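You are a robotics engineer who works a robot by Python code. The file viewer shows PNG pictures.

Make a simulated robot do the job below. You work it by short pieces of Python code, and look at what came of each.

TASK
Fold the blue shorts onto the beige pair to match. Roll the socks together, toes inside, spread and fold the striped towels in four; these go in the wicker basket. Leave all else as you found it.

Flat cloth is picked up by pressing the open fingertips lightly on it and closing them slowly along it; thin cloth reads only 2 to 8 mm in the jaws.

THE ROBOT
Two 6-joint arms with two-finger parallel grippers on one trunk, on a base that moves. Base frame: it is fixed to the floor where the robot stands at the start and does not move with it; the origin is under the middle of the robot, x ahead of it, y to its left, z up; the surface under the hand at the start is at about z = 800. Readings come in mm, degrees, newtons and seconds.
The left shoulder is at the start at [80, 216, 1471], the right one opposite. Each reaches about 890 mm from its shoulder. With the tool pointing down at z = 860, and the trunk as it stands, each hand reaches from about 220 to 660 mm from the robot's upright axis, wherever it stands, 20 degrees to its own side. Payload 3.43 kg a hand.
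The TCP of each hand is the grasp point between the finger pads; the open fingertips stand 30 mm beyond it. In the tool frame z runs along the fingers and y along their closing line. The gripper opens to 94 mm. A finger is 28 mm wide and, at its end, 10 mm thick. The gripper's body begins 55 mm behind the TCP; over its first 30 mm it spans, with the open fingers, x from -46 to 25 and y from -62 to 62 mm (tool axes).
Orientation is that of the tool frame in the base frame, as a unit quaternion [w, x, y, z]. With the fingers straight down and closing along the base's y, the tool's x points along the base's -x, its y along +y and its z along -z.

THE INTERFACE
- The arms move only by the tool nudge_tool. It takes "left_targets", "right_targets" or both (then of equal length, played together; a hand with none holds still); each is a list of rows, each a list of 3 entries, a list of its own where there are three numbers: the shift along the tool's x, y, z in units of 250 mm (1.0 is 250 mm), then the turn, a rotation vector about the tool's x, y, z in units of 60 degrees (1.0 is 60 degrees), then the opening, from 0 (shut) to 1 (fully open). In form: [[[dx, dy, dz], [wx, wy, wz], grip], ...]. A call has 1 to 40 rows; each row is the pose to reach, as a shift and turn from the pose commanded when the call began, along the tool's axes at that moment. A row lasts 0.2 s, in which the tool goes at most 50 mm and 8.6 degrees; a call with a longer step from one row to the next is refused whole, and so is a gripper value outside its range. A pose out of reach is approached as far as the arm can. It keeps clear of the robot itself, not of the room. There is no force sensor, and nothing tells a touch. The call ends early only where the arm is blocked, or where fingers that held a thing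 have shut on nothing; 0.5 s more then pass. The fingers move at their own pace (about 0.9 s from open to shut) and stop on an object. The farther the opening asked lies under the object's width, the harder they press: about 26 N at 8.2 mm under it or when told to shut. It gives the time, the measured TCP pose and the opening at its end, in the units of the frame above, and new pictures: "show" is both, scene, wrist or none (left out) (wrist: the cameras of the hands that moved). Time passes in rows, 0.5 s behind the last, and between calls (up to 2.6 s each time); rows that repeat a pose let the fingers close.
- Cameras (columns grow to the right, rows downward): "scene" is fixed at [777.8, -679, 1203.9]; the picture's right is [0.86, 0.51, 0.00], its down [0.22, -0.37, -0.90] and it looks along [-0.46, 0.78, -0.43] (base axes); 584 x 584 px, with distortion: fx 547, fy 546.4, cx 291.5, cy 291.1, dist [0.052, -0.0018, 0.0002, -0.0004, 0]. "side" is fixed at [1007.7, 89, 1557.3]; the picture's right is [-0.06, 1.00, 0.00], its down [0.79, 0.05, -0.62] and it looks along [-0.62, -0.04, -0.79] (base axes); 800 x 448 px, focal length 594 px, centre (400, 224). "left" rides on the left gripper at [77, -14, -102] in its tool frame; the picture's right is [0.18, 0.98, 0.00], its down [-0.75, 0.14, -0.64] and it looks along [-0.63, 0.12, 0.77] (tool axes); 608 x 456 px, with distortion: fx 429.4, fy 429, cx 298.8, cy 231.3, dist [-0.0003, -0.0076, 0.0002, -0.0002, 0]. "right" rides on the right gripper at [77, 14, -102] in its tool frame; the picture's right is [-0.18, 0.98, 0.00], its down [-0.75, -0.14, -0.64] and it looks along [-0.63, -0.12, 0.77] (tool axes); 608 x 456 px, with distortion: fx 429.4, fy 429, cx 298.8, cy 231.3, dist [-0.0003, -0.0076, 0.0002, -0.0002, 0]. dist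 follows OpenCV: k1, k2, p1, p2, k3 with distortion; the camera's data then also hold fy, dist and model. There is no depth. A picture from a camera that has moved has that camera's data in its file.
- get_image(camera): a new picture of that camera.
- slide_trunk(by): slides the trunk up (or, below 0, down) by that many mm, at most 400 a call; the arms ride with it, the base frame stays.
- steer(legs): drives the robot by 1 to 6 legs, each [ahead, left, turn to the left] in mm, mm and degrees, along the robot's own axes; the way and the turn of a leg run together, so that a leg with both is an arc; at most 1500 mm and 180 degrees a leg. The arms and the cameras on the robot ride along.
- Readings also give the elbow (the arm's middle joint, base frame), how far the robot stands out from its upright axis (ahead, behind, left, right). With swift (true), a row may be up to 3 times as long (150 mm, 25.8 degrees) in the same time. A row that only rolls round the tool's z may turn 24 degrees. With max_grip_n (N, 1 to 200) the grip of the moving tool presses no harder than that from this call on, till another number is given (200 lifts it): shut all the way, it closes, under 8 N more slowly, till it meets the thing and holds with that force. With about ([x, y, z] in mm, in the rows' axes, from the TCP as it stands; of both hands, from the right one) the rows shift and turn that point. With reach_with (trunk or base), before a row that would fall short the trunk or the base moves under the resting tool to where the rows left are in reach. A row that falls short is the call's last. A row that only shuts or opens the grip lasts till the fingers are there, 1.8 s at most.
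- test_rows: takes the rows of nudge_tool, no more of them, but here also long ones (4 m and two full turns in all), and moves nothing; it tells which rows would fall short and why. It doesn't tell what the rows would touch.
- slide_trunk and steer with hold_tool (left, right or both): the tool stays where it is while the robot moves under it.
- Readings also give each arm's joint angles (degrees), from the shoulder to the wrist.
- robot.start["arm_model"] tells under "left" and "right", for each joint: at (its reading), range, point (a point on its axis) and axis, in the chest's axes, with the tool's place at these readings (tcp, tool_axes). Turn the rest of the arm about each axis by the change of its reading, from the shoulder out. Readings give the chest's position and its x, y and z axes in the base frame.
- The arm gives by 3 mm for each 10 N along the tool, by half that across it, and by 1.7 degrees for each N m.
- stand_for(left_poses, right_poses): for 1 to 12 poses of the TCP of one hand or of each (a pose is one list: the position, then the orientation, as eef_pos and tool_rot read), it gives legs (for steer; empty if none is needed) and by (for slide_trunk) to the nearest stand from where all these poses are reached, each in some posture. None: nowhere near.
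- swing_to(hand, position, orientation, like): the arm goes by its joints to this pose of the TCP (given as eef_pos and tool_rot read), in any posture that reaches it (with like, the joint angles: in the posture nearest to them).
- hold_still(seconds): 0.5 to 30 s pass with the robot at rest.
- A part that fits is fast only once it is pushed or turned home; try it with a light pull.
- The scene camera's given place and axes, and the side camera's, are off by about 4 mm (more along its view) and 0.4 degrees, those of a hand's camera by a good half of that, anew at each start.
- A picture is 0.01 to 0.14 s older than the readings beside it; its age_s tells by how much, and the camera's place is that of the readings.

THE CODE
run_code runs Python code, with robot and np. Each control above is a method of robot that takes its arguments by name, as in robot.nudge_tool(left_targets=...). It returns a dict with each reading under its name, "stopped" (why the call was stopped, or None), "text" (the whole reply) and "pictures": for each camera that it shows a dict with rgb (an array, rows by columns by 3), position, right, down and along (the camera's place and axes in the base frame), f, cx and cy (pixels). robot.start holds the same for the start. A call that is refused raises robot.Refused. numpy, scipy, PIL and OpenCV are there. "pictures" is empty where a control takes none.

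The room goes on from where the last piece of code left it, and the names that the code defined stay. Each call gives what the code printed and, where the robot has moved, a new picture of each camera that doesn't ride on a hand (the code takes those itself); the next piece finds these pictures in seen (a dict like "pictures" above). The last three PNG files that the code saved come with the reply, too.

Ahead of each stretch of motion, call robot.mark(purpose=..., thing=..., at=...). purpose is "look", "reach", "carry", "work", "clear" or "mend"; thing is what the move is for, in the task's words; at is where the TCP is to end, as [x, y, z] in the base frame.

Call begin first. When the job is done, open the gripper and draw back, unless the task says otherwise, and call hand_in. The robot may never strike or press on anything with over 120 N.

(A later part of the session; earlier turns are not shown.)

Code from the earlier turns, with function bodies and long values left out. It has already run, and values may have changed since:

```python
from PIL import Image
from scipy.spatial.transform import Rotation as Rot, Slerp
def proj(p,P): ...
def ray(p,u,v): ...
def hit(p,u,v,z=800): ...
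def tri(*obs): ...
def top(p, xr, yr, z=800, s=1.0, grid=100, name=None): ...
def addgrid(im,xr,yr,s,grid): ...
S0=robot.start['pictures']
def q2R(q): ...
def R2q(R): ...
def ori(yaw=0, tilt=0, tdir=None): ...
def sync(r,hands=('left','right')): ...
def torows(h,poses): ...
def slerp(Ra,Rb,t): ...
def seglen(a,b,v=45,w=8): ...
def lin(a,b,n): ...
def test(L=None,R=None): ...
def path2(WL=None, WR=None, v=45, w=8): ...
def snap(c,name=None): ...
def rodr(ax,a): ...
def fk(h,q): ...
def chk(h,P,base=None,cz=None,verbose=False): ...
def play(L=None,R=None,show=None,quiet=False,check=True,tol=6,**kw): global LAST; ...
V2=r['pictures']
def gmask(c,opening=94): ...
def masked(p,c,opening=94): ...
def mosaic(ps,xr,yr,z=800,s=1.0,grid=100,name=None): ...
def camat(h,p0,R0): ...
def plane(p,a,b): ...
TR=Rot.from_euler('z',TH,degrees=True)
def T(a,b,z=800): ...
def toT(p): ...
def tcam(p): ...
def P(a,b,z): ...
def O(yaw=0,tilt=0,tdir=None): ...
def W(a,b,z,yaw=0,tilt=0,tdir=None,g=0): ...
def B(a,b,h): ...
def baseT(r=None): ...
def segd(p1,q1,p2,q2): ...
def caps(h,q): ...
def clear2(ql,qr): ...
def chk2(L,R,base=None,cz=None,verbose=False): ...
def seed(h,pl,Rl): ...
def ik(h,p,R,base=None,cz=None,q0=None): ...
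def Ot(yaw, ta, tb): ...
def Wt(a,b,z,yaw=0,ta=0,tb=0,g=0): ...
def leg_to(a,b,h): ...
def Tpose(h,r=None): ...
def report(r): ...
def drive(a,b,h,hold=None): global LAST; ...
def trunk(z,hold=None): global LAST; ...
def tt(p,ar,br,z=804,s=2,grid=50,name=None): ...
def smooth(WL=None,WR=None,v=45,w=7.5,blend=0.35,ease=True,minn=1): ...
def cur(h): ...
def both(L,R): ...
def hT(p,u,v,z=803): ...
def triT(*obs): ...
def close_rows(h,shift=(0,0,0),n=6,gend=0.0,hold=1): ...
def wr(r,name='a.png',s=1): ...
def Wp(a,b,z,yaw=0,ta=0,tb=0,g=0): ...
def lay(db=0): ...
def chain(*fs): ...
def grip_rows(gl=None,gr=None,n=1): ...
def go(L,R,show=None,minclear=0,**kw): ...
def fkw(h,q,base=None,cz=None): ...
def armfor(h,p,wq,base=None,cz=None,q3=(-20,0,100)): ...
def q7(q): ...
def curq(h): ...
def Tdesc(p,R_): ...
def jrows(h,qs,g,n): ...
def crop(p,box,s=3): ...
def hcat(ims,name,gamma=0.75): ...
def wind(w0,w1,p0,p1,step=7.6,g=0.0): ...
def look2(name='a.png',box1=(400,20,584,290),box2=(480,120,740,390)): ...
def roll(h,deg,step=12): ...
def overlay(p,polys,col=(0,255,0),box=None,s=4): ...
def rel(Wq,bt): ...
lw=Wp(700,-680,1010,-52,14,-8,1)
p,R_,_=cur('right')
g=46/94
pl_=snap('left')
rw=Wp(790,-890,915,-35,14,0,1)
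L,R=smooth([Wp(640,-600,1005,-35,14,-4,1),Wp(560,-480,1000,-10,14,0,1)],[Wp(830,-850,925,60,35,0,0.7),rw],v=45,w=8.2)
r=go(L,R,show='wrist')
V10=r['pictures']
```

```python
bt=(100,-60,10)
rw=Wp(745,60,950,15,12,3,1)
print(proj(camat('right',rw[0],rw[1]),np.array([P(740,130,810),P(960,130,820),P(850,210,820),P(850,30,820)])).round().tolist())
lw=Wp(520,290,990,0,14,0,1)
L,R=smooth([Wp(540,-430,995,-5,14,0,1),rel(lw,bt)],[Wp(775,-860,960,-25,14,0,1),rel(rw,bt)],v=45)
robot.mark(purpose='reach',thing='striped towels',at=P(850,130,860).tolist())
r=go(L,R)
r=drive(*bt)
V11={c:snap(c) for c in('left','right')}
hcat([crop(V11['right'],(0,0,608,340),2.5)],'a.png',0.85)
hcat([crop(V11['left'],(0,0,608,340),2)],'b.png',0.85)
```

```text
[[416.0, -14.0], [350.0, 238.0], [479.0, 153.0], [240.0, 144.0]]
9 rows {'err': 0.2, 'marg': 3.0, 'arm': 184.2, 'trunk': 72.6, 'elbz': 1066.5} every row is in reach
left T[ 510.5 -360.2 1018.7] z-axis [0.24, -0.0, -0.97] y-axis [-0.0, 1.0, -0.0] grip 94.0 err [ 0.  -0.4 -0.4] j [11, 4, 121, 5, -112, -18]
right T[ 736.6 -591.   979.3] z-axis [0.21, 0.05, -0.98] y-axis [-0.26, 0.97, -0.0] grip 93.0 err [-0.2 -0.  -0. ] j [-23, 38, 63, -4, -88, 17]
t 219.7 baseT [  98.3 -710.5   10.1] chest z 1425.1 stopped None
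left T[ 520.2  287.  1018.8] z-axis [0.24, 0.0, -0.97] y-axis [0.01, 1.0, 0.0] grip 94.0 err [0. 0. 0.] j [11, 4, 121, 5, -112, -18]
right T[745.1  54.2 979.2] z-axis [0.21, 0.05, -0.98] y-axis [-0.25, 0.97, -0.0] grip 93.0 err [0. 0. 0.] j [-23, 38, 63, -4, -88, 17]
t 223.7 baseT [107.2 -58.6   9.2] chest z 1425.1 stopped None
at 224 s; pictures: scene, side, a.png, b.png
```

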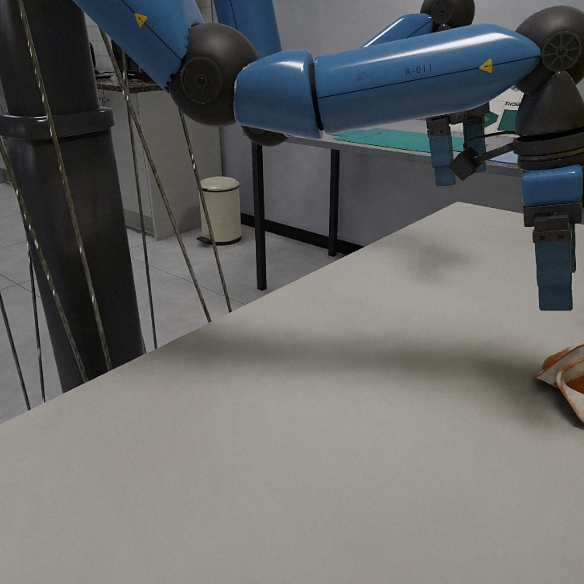

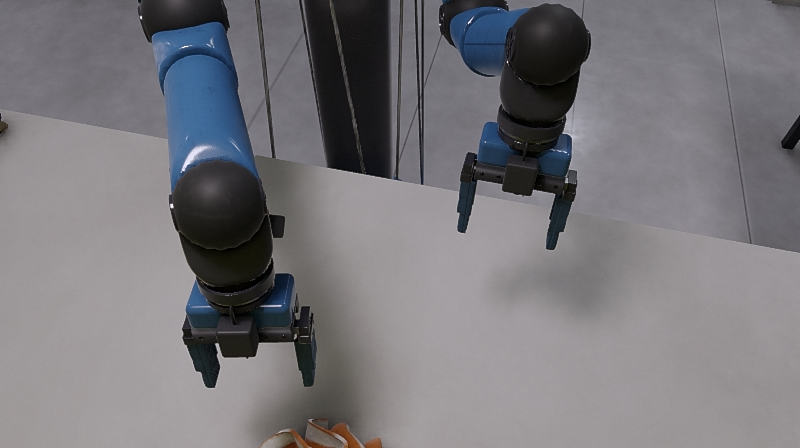

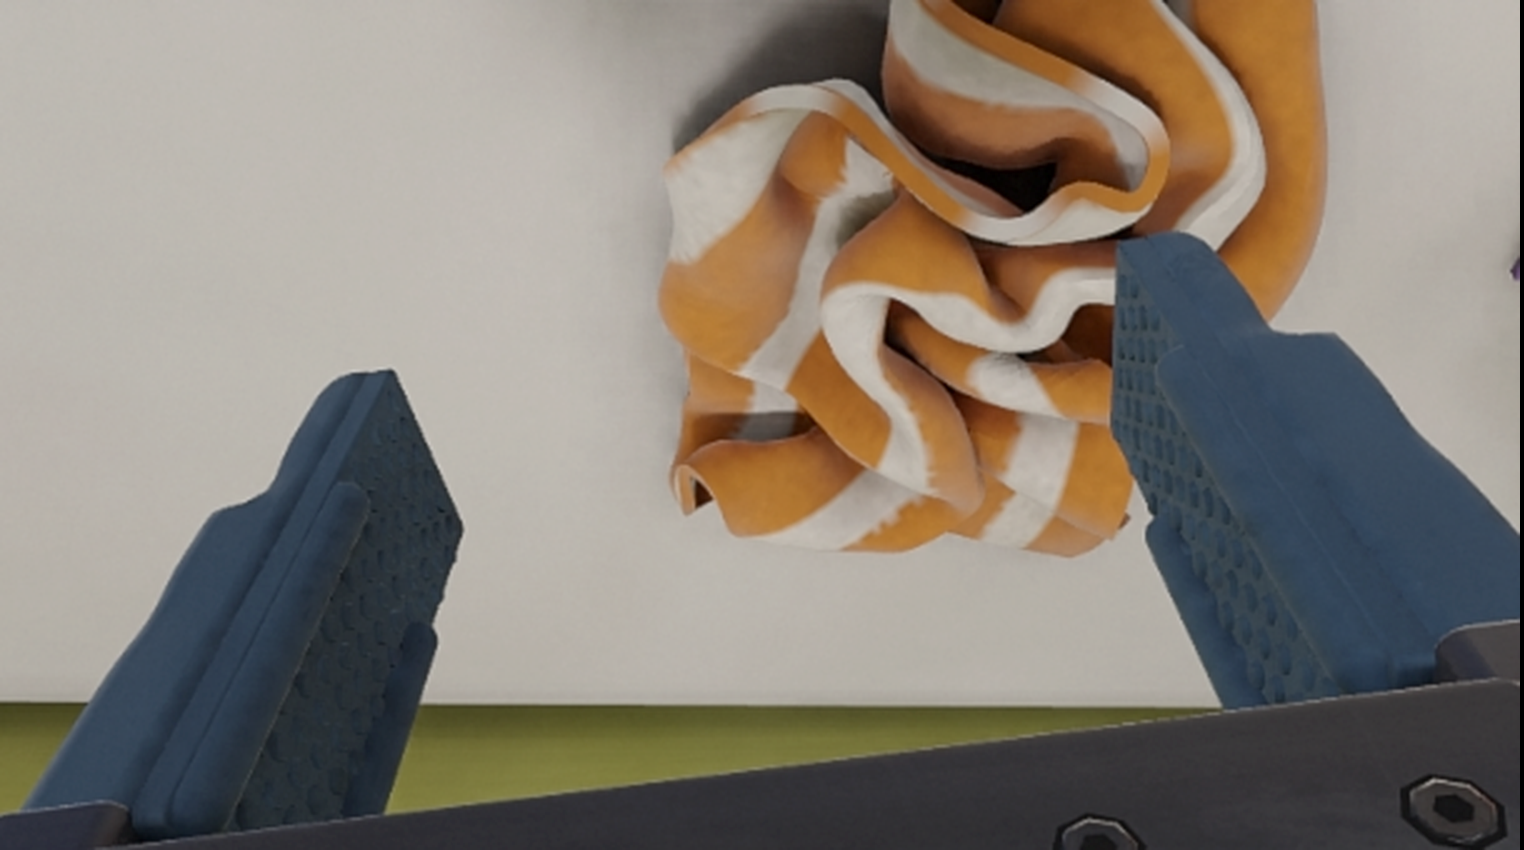

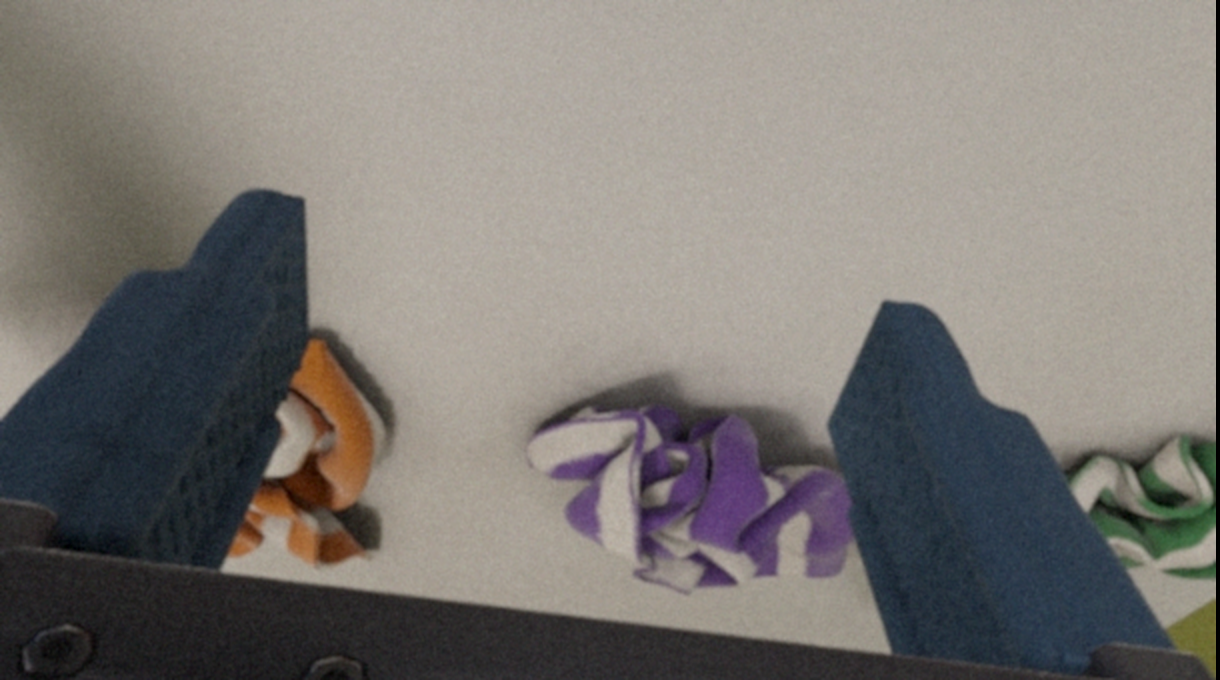

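```python
hcat([crop(V11['right'],(250,140,340,230),9),crop(V11['right'],(390,160,480,250),9)],'a.png',0.85)
hcat([crop(S0['side'],(250,400,400,448),7),crop(S0['scene'],(520,330,584,440),7)],'b.png',0.85)
hcat([tt(V11['right'],(720,1000),(0,260),z=825,s=3),tt(V2['left'],(720,1000),(0,260),z=825,s=3)],'c.png',0.85)
```

```text
at 224 s; pictures: a.png, b.png, c.png
```

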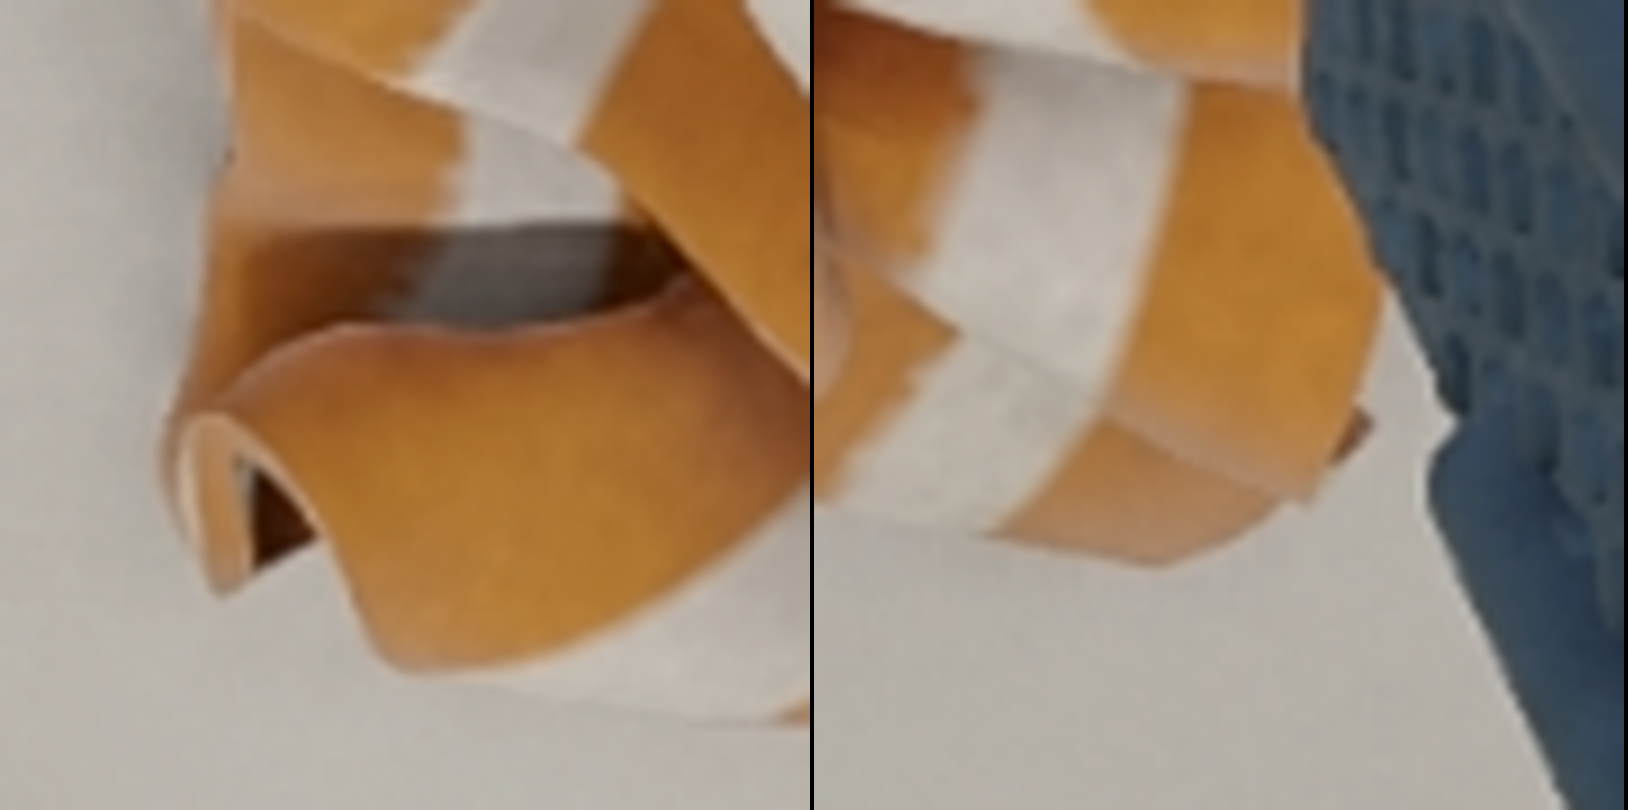

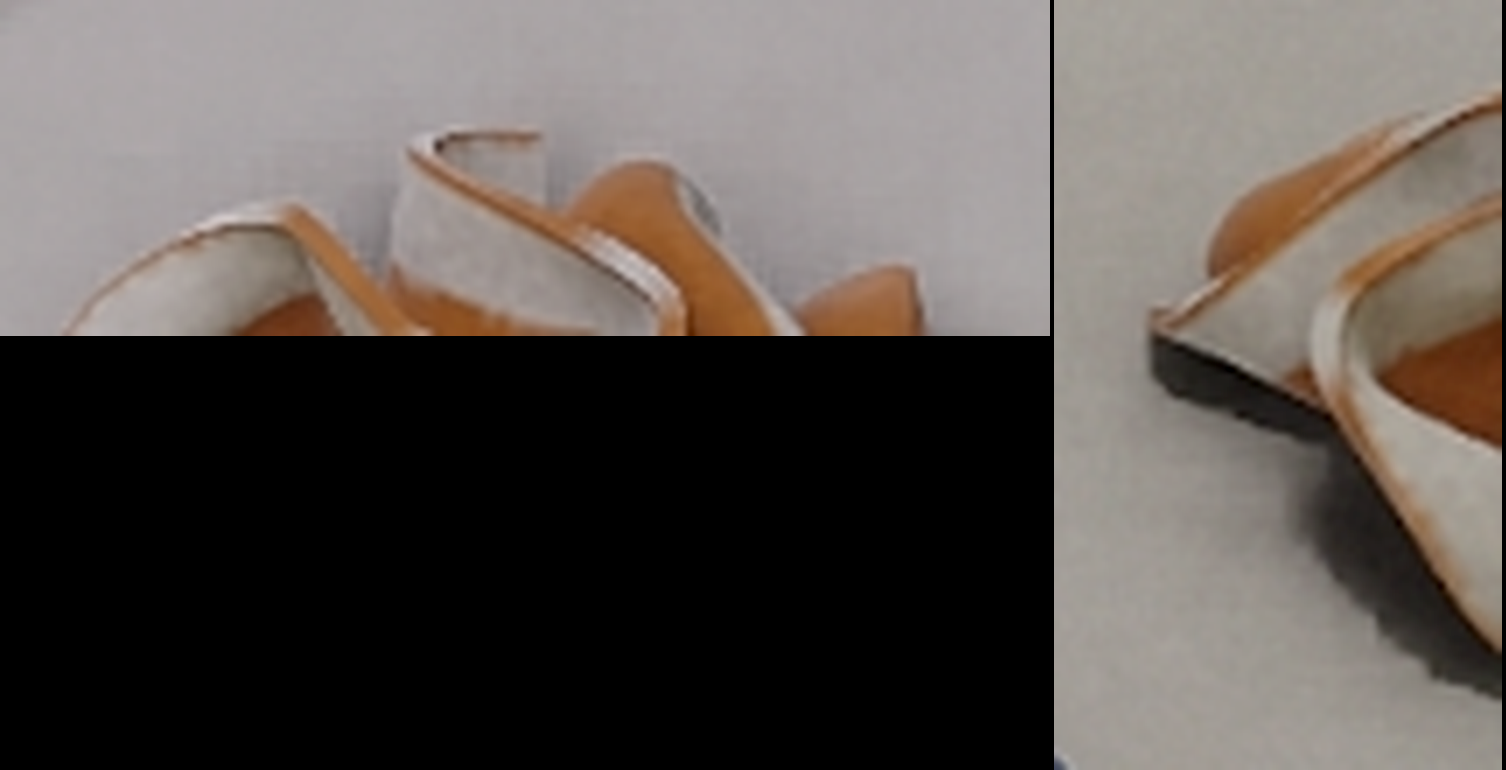

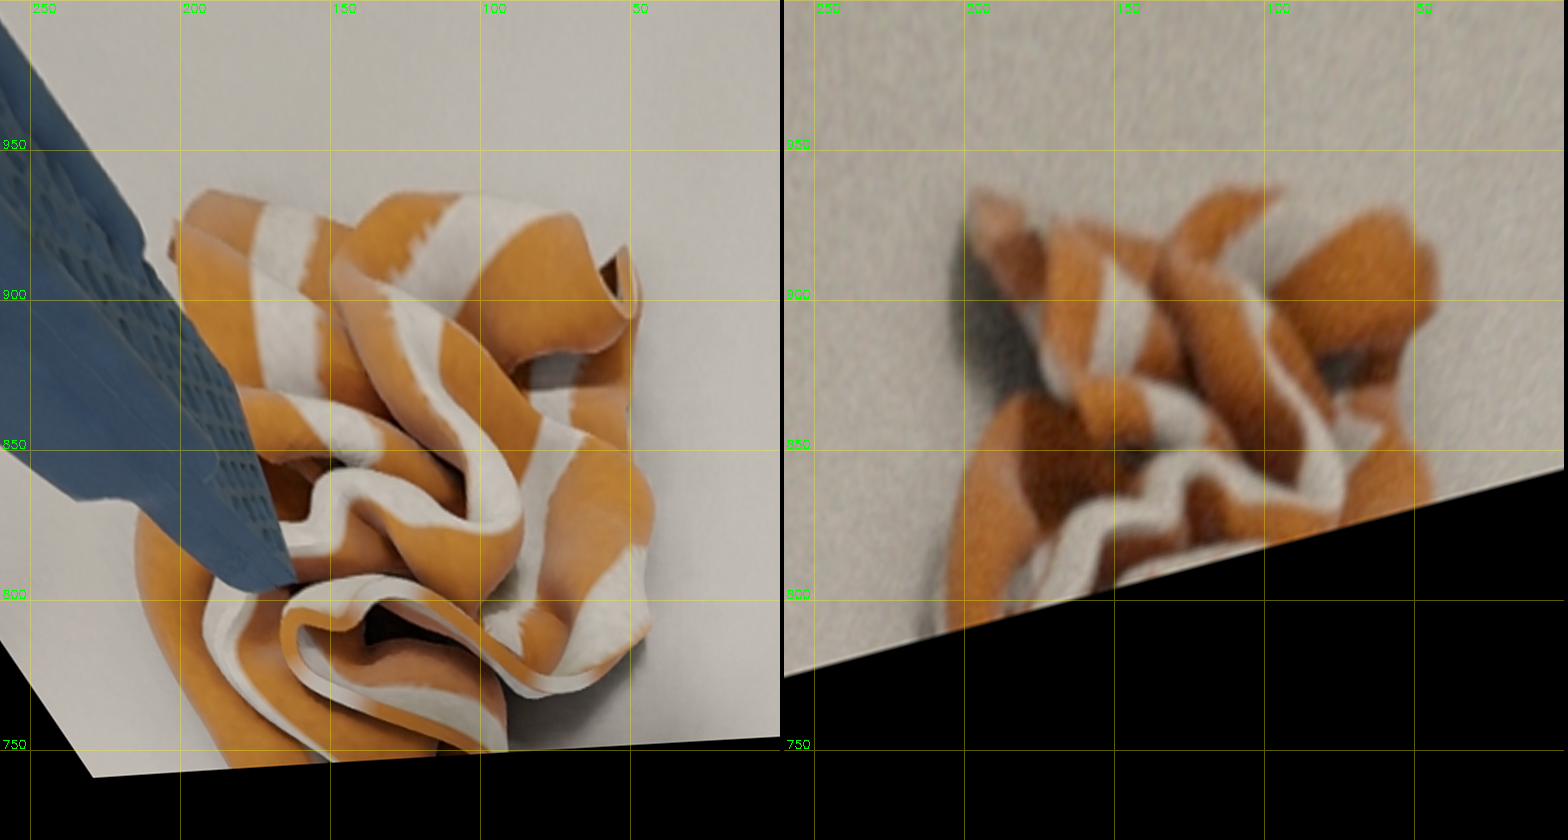

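```python
lw=Wp(735,185,900,-85,14,-4,0.5); rw=Wp(775,-25,895,80,14,14,0.5)
print(proj(camat('left',lw[0],lw[1]),np.array([P(742,110,825),P(790,45,825)])).round().tolist(),proj(camat('right',rw[0],rw[1]),np.array([P(742,110,825),P(790,45,825)])).round().tolist())
L,R=smooth([lw],[rw],v=40,w=8)
r=go(L,R,show='wrist',minclear=15); V12=r['pictures']
hcat([crop(V12['left'],(0,0,608,340),2.5)],'a.png',0.85)
hcat([crop(V12['right'],(0,0,608,340),2.5)],'b.png',0.85)
```

```text
[[247.0, 186.0], [293.0, 258.0]] [[439.0, 209.0], [338.0, 153.0]]
12 rows {'err': 0.1, 'marg': 4.2, 'arm': 134.7, 'trunk': 75.0, 'elbz': 1066.8} every row is in reach
left T[727.6 188.7 928.8] z-axis [0.24, -0.07, -0.97] y-axis [0.97, 0.1, 0.23] grip 46.0 err [-0.2  1.7 -0.2] j [-6, 29, 67, 5, -83, -89]
right T[768.4 -30.9 922.9] z-axis [0.24, 0.24, -0.94] y-axis [-0.96, 0.2, -0.19] grip 46.4 err [ 0.6  1.3 -0.3] j [-10, 30, 65, 9, -77, -61]
t 226.8 baseT [107.1 -58.5   9.2] chest z 1425.1 stopped None
at 227 s; pictures: scene, side, a.png, b.png
```

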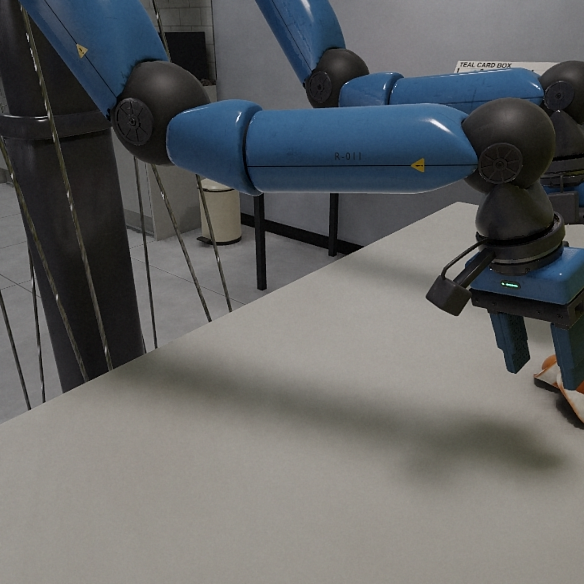

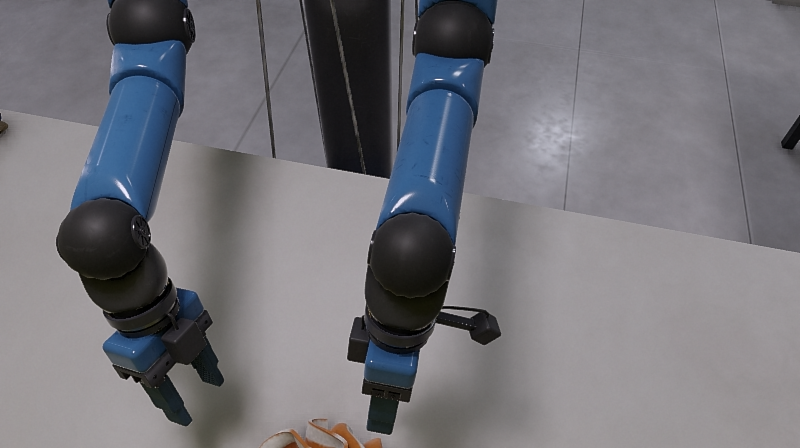

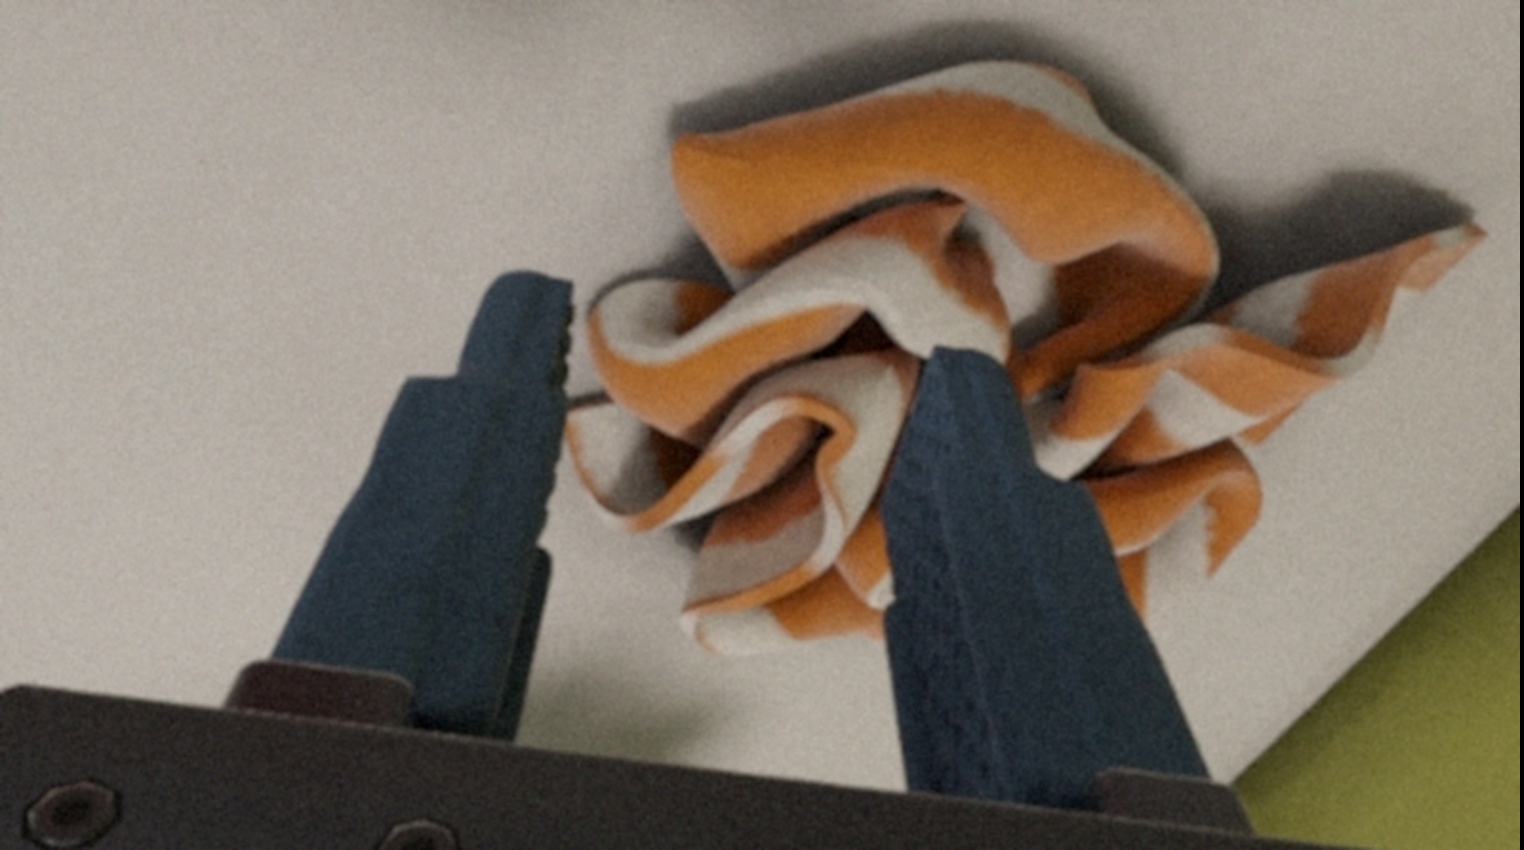

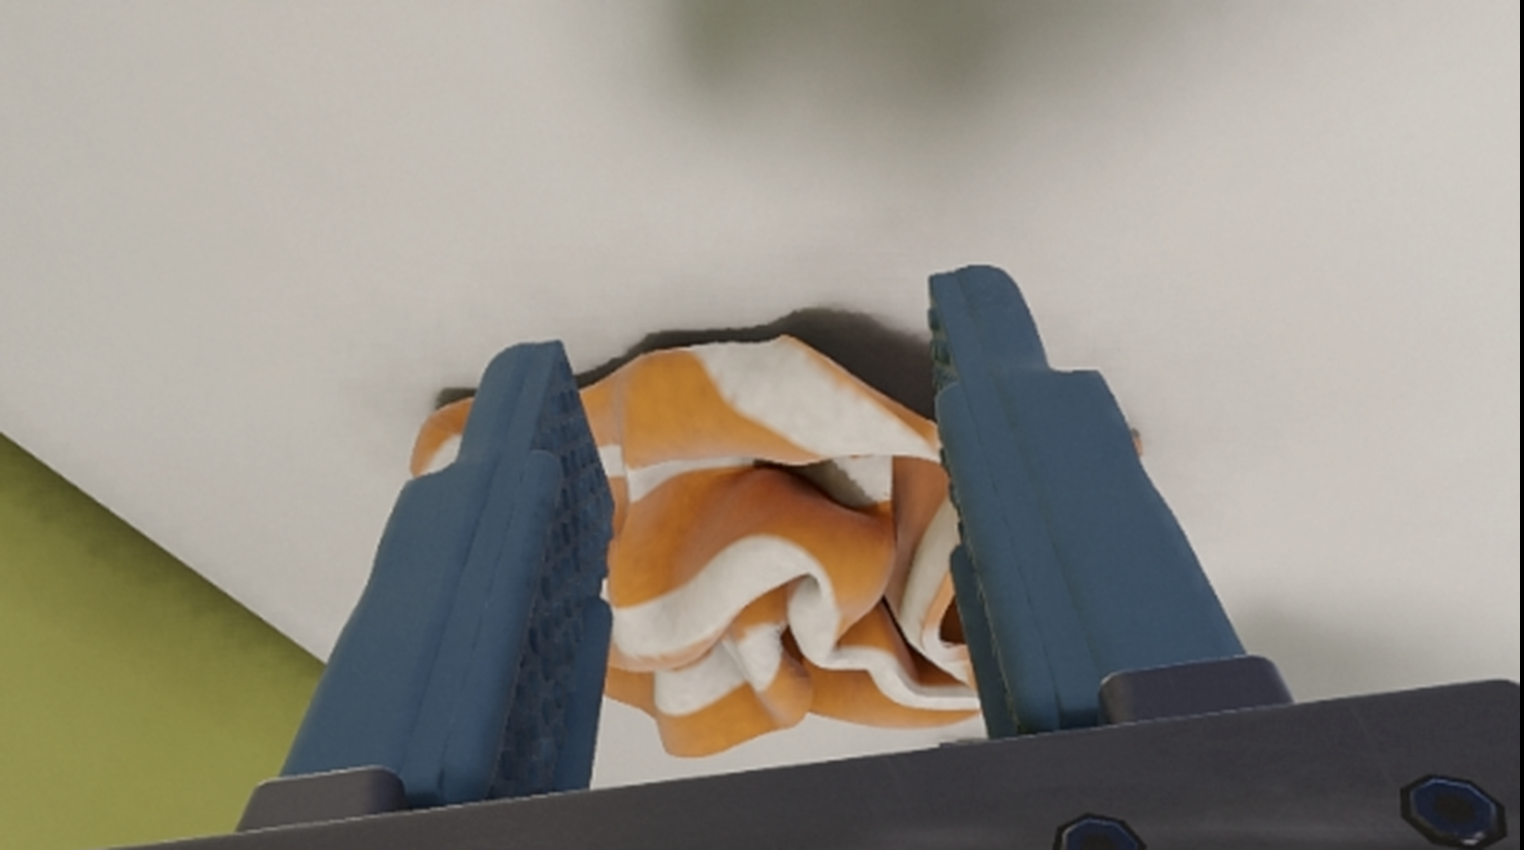

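```python
print('c1',triT((S0['side'],327,419),(V12['left'],226.5,168)))
print('curl',triT((S0['side'],309,421),(V12['left'],253,211),(S0['scene'],534,375.5)))
print('c2',triT((V12['right'],314,135),(V11['right'],266,67)))
print('c2 ridge',triT((V12['right'],376,180),(V11['right'],305,38)))
print('long edge',triT((V12['right'],277,139),(V11['right'],269,104)),triT((V12['right'],255,143),(V11['right'],264,120)))
hcat([crop(V12['right'],(220,110,400,230),5),crop(V11['right'],(250,10,400,150),5)],'a.png',0.85)
hcat([crop(V12['left'],(200,90,380,280),5),crop(snap('scene'),(520,330,584,440),7)],'b.png',0.85)
```

```text
c1 (array([733. , 110.5, 807.9]), array([1., 1.]))
curl (array([746.1,  91.1, 823.1]), array([2.2, 4.8, 5.1]))
c2 (array([803.8,  43.6, 807.7]), array([1.5, 1.5]))
c2 ridge (array([770.1,  65. , 831.5]), array([1.2, 1.2]))
long edge (array([832.2,  45.8, 804.1]), array([0.6, 0.6])) (array([845. ,  42.6, 807. ]), array([0.3, 0.3]))
at 227 s; pictures: a.png, b.png
```

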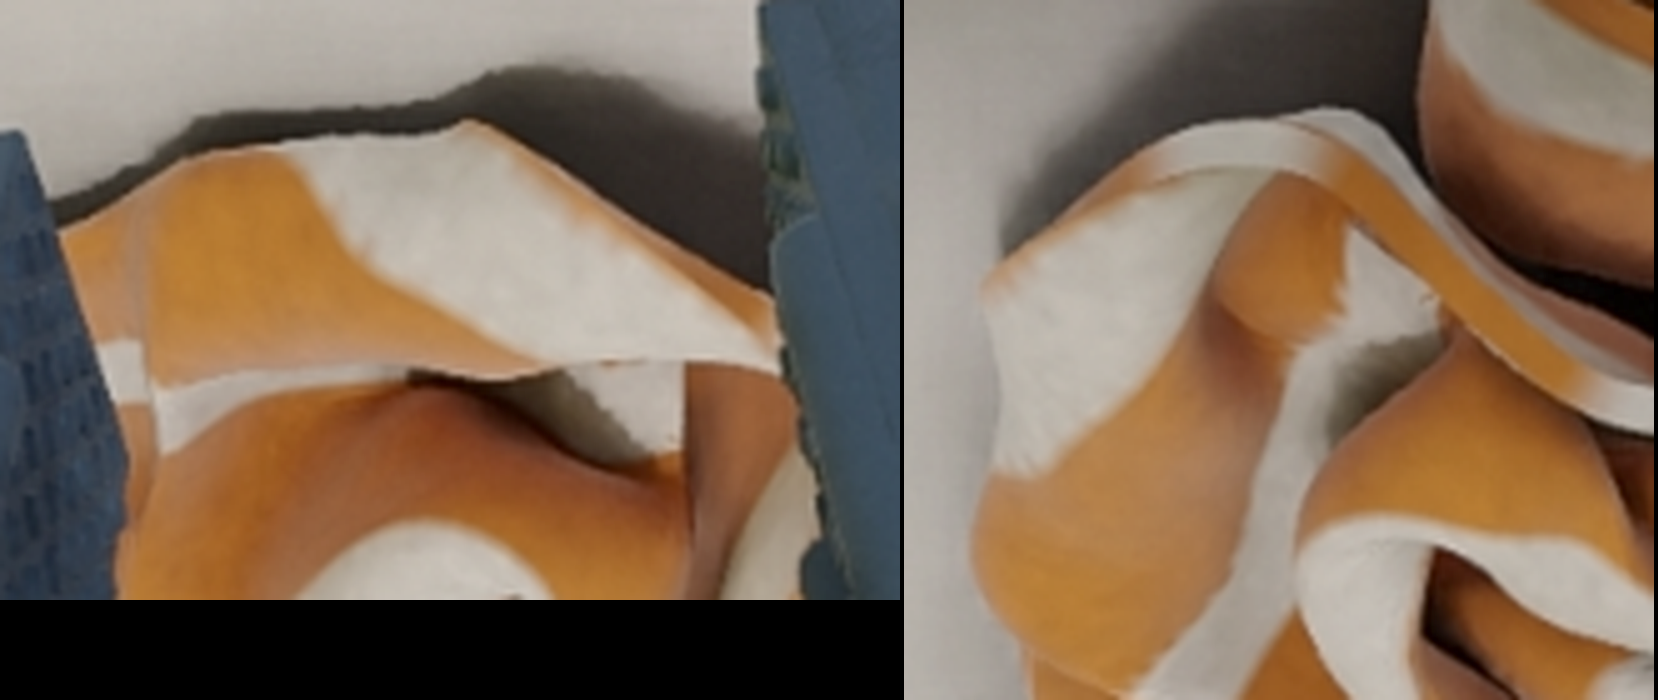

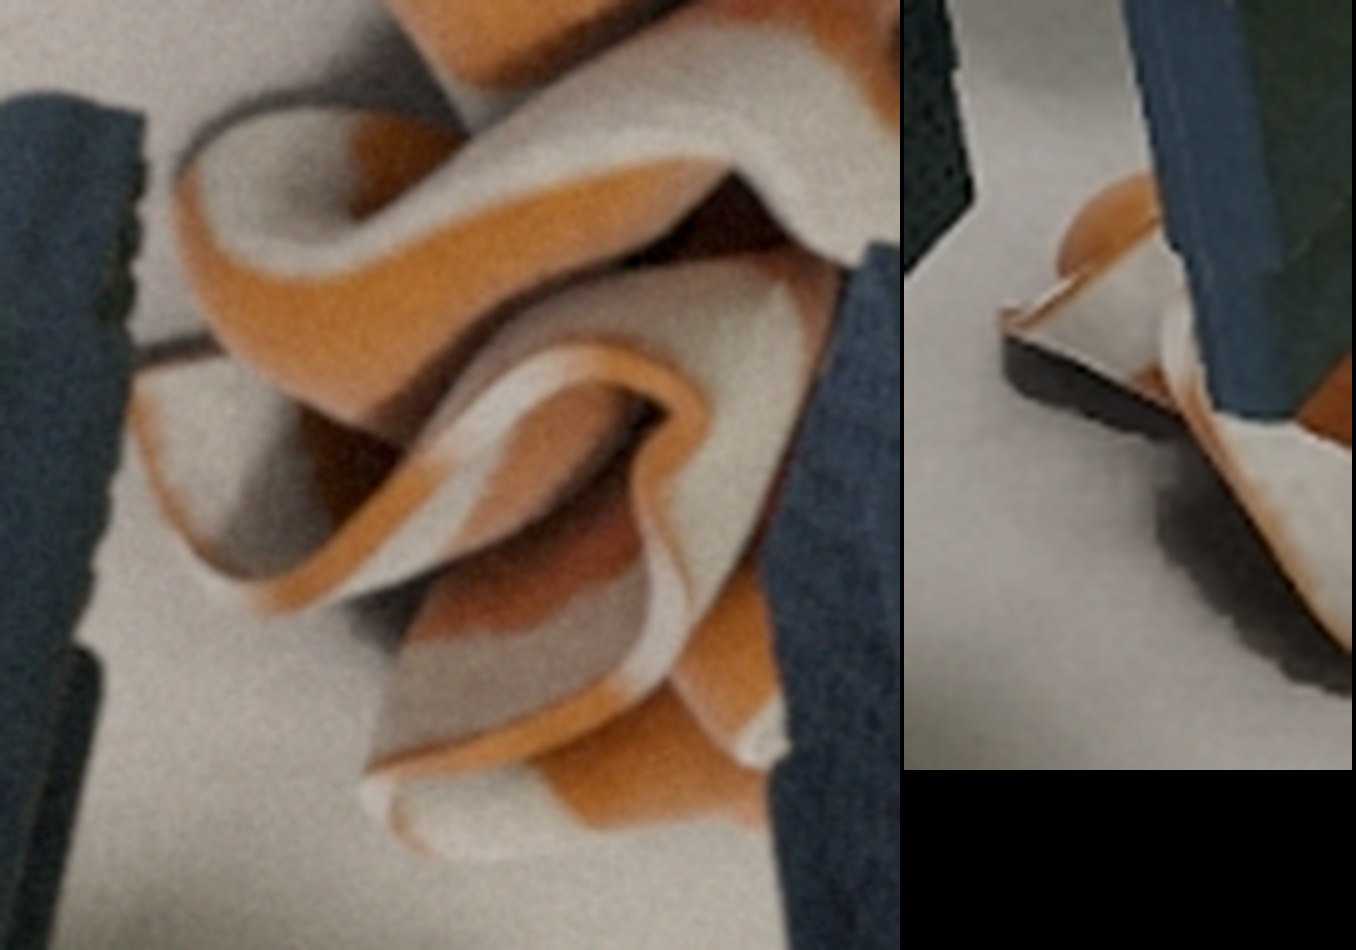

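```python
hcat([tt(V12['left'],(700,820),(50,190),z=810,s=6,grid=10),tt(S0['side'],(700,820),(50,190),z=810,s=6,grid=10)],'a.png',0.85)
print('loop',triT((S0['side'],343,423),(V12['left'],240,122)))
```

```text
loop (array([734.2, 134.5, 800.6]), array([4., 4.]))
at 227 s; pictures: a.png
```

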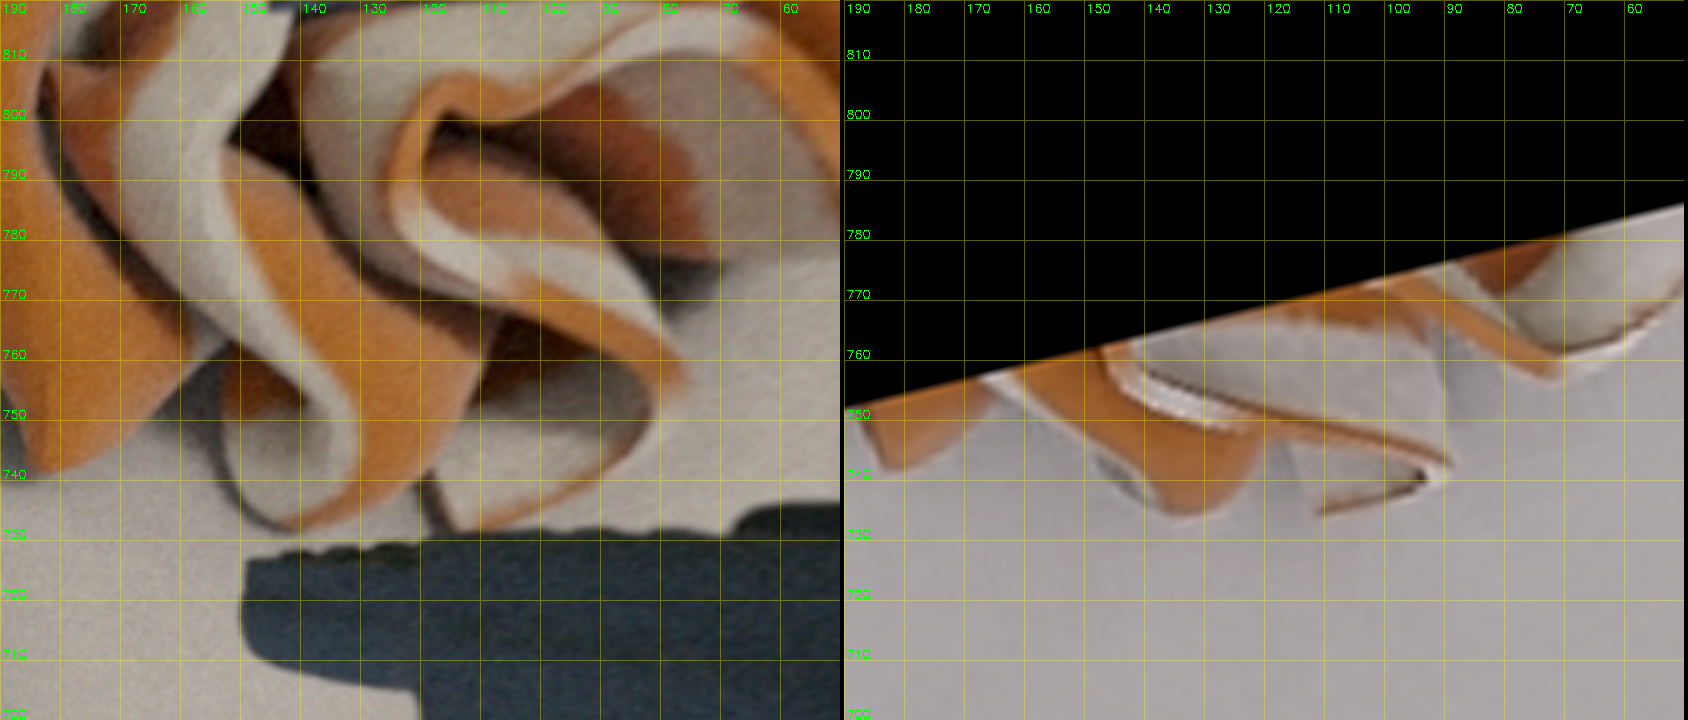

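```python
print(triT((S0['side'],308.8,421.3),(V12['left'],253,210)))
print(triT((S0['side'],332,433.2),(V12['left'],287.5,181.5),(V11['right'],430,30)))
print(triT((S0['side'],332,433.2),(V12['left'],287.5,181.5)))
print(triT((S0['side'],347,442),(V12['left'],319,161)))
print([hT(V11['right'],u_,v_,z) for u_,v_,z in[(372,0,825),(400,16,832),(430,30,840)]])
```

```text
(array([748.9,  94.8, 828.7]), array([0.4, 0.4]))
(array([758.4, 129.6, 840. ]), array([1. , 1.4, 2.2]))
(array([759.5, 129.3, 840.7]), array([0.1, 0.1]))
(array([768.2, 151.6, 850.2]), array([0.4, 0.4]))
[array([749.2,  99.5, 825. ]), array([753.5, 114.6, 832. ]), array([756.2, 130.2, 840. ])]
at 227 s; pictures: none, as the robot has not moved
```

```python
def frame(zT,xT):
    z=np.array(zT,float); z/=np.linalg.norm(z); x=np.array(xT,float); x-=z*(x@z); x/=np.linalg.norm(x)
    return TR*Rot.from_matrix(np.array([x,np.cross(z,x),z]).T)
def Wf(tipT,R_,g): return (TR.apply(np.array(tipT,float))-R_.apply([0,0,30]),R_,g)
def back(Wq,d,g=None): return (Wq[0]-Wq[1].apply([0,0,d]),Wq[1],Wq[2] if g is None else g)
def fingers(Wq,open_mm=None,L_=30):
    p,R_,g=Wq; o=(g*94 if open_mm is None else open_mm)/2; out=[]
    for s in(1,-1):
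        out.append(p+R_.apply([[14,s*o,30],[-14,s*o,30],[-14,s*(o+10),30],[14,s*(o+10),30],[14,s*o,30],[14,s*o,30-L_],[-14,s*o,30-L_],[-14,s*o,30]]))
    return out
Rg=frame([0.56,0.10,-0.82],[-0.267,-0.909,-0.321]); zt=TR.inv().apply(Rg.apply([0,0,1]))
H=np.array([754.2,113,834.3]); G=Wf(H+19*zt,Rg,22/94)
print(ik('right',*G[:2])[:3])
L,R=smooth([Wp(690,270,960,-75,14,0,0.6),Wp(640,330,1000,-60,16,0,0.7)],[Wp(750,30,890,76,24,10,0.35),back(G,42)],v=35)
r=go(L,R,show='wrist',minclear=15); V13=r['pictures']
hcat([overlay(V13['right'],fingers(G),box=(200,40,440,240),s=5)],'a.png',1)
```

```text
(array([-31.1,  41.6,  23.6, -28. , -37.6,  -9.6]), np.float64(0.19469793361789647), np.float64(21.60175025568239))
7 rows {'err': 0.1, 'marg': 9.9, 'arm': 134.0, 'trunk': 63.3, 'elbz': 1098.4} every row is in reach
left T[ 631.7  331.  1028.5] z-axis [0.27, -0.0, -0.96] y-axis [0.83, 0.5, 0.23] grip 64.0 err [-0.1  1.  -0.3] j [12, 21, 99, 6, -105, -79]
right T[724.8 108.9 877.8] z-axis [0.56, 0.1, -0.82] y-axis [-0.78, 0.39, -0.48] grip 23.6 err [ 0.3  1.2 -0. ] j [-32, 30, 52, -22, -53, -18]
t 228.8 baseT [107.2 -58.4   9.2] chest z 1425.1 stopped None
at 229 s; pictures: scene, side, a.png
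```

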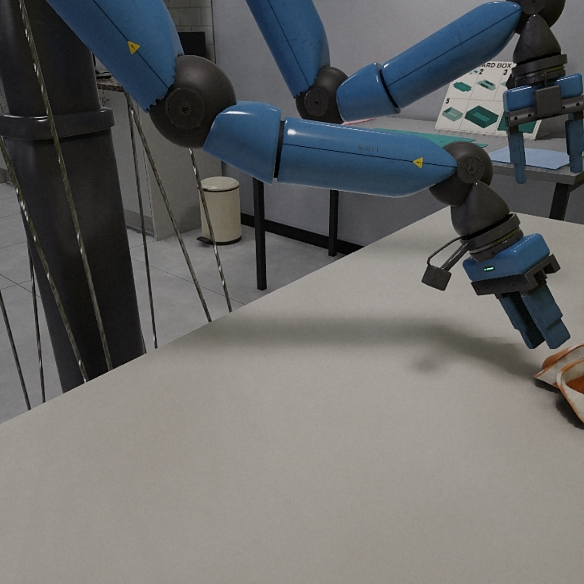

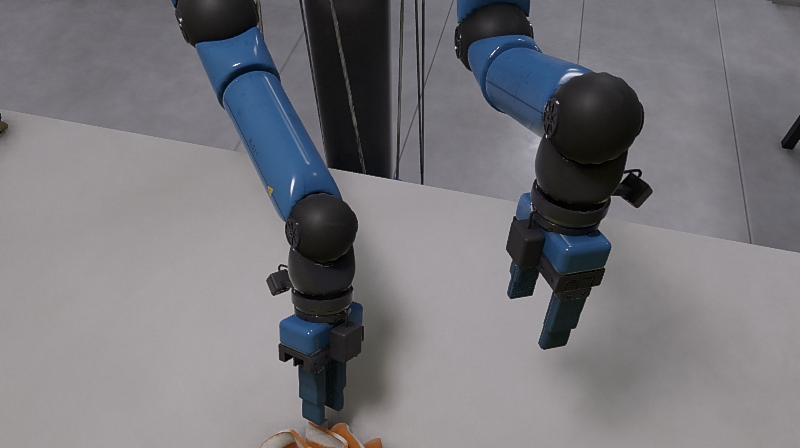

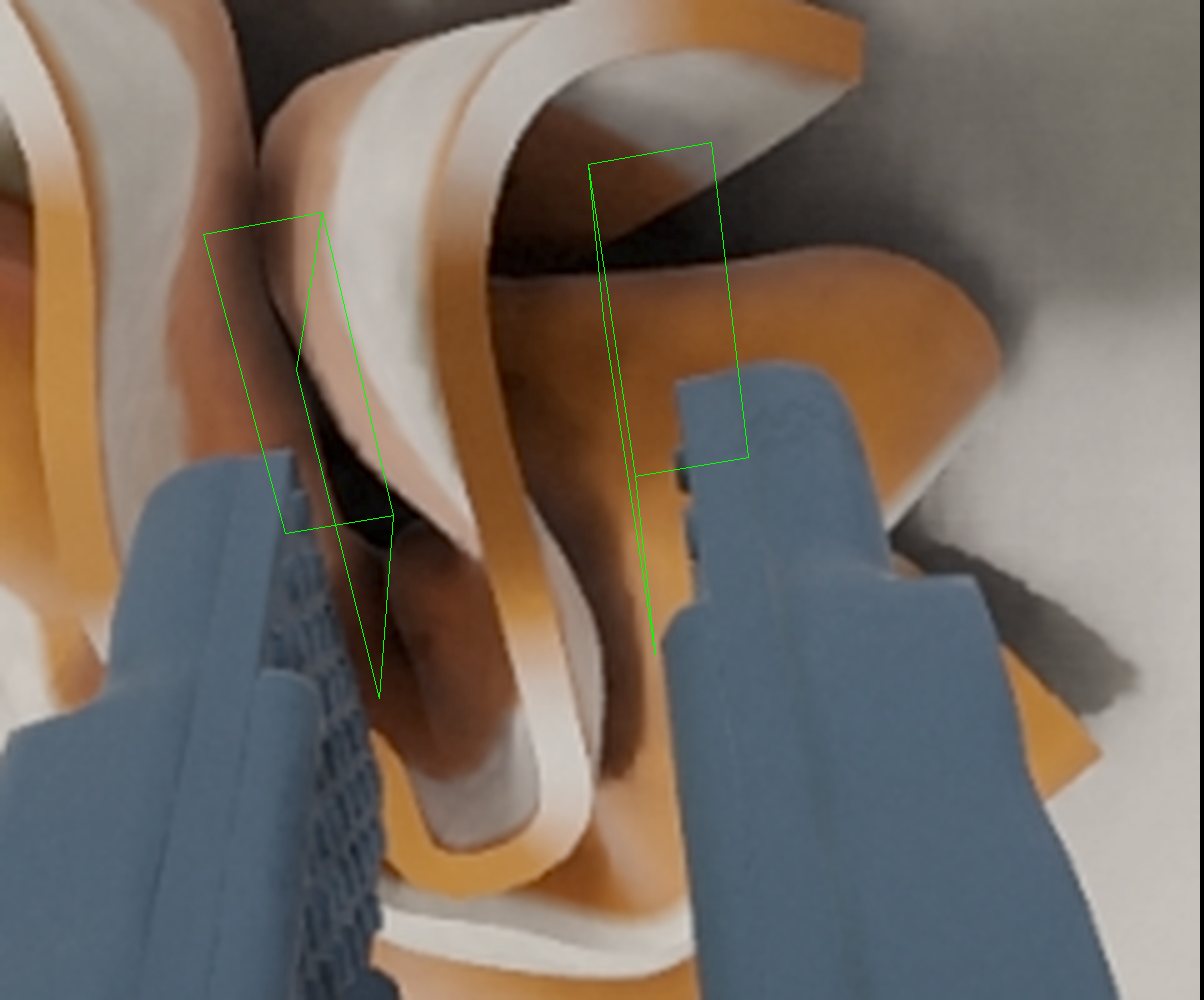

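```python
H=np.array([752.3,106,831.8]); G=Wf(H+18*zt,Rg,22/94)
_,R=path2(None,[back(G,24),G],v=14)
R+=[(G[0],G[1],0.0)]
r=go(None,R,show='wrist')
hcat([crop(r['pictures']['right'],(200,20,440,240),4),crop(snap('scene'),(500,300,584,440),6)],'a.png',0.85)
```

```text
5 rows {'err': 0.2, 'marg': 9.9, 'arm': 139.0, 'trunk': 63.9, 'elbz': 1098.4} every row is in reach
left T[ 631.7  331.5 1028.1] z-axis [0.27, -0.0, -0.96] y-axis [0.83, 0.5, 0.23] grip 64.0 err [-0.1  1.5 -0.7] j [12, 21, 99, 6, -105, -79]
right T[745.7 106.2 841.6] z-axis [0.56, 0.1, -0.82] y-axis [-0.78, 0.4, -0.48] grip 4.0 err [ 0.1  1.4 -0.1] j [-31, 39, 28, -27, -40, -12]
t 235.5 baseT [107.2 -58.4   9.2] chest z 1425.1 stopped None
at 236 s; pictures: scene, side, a.png
```

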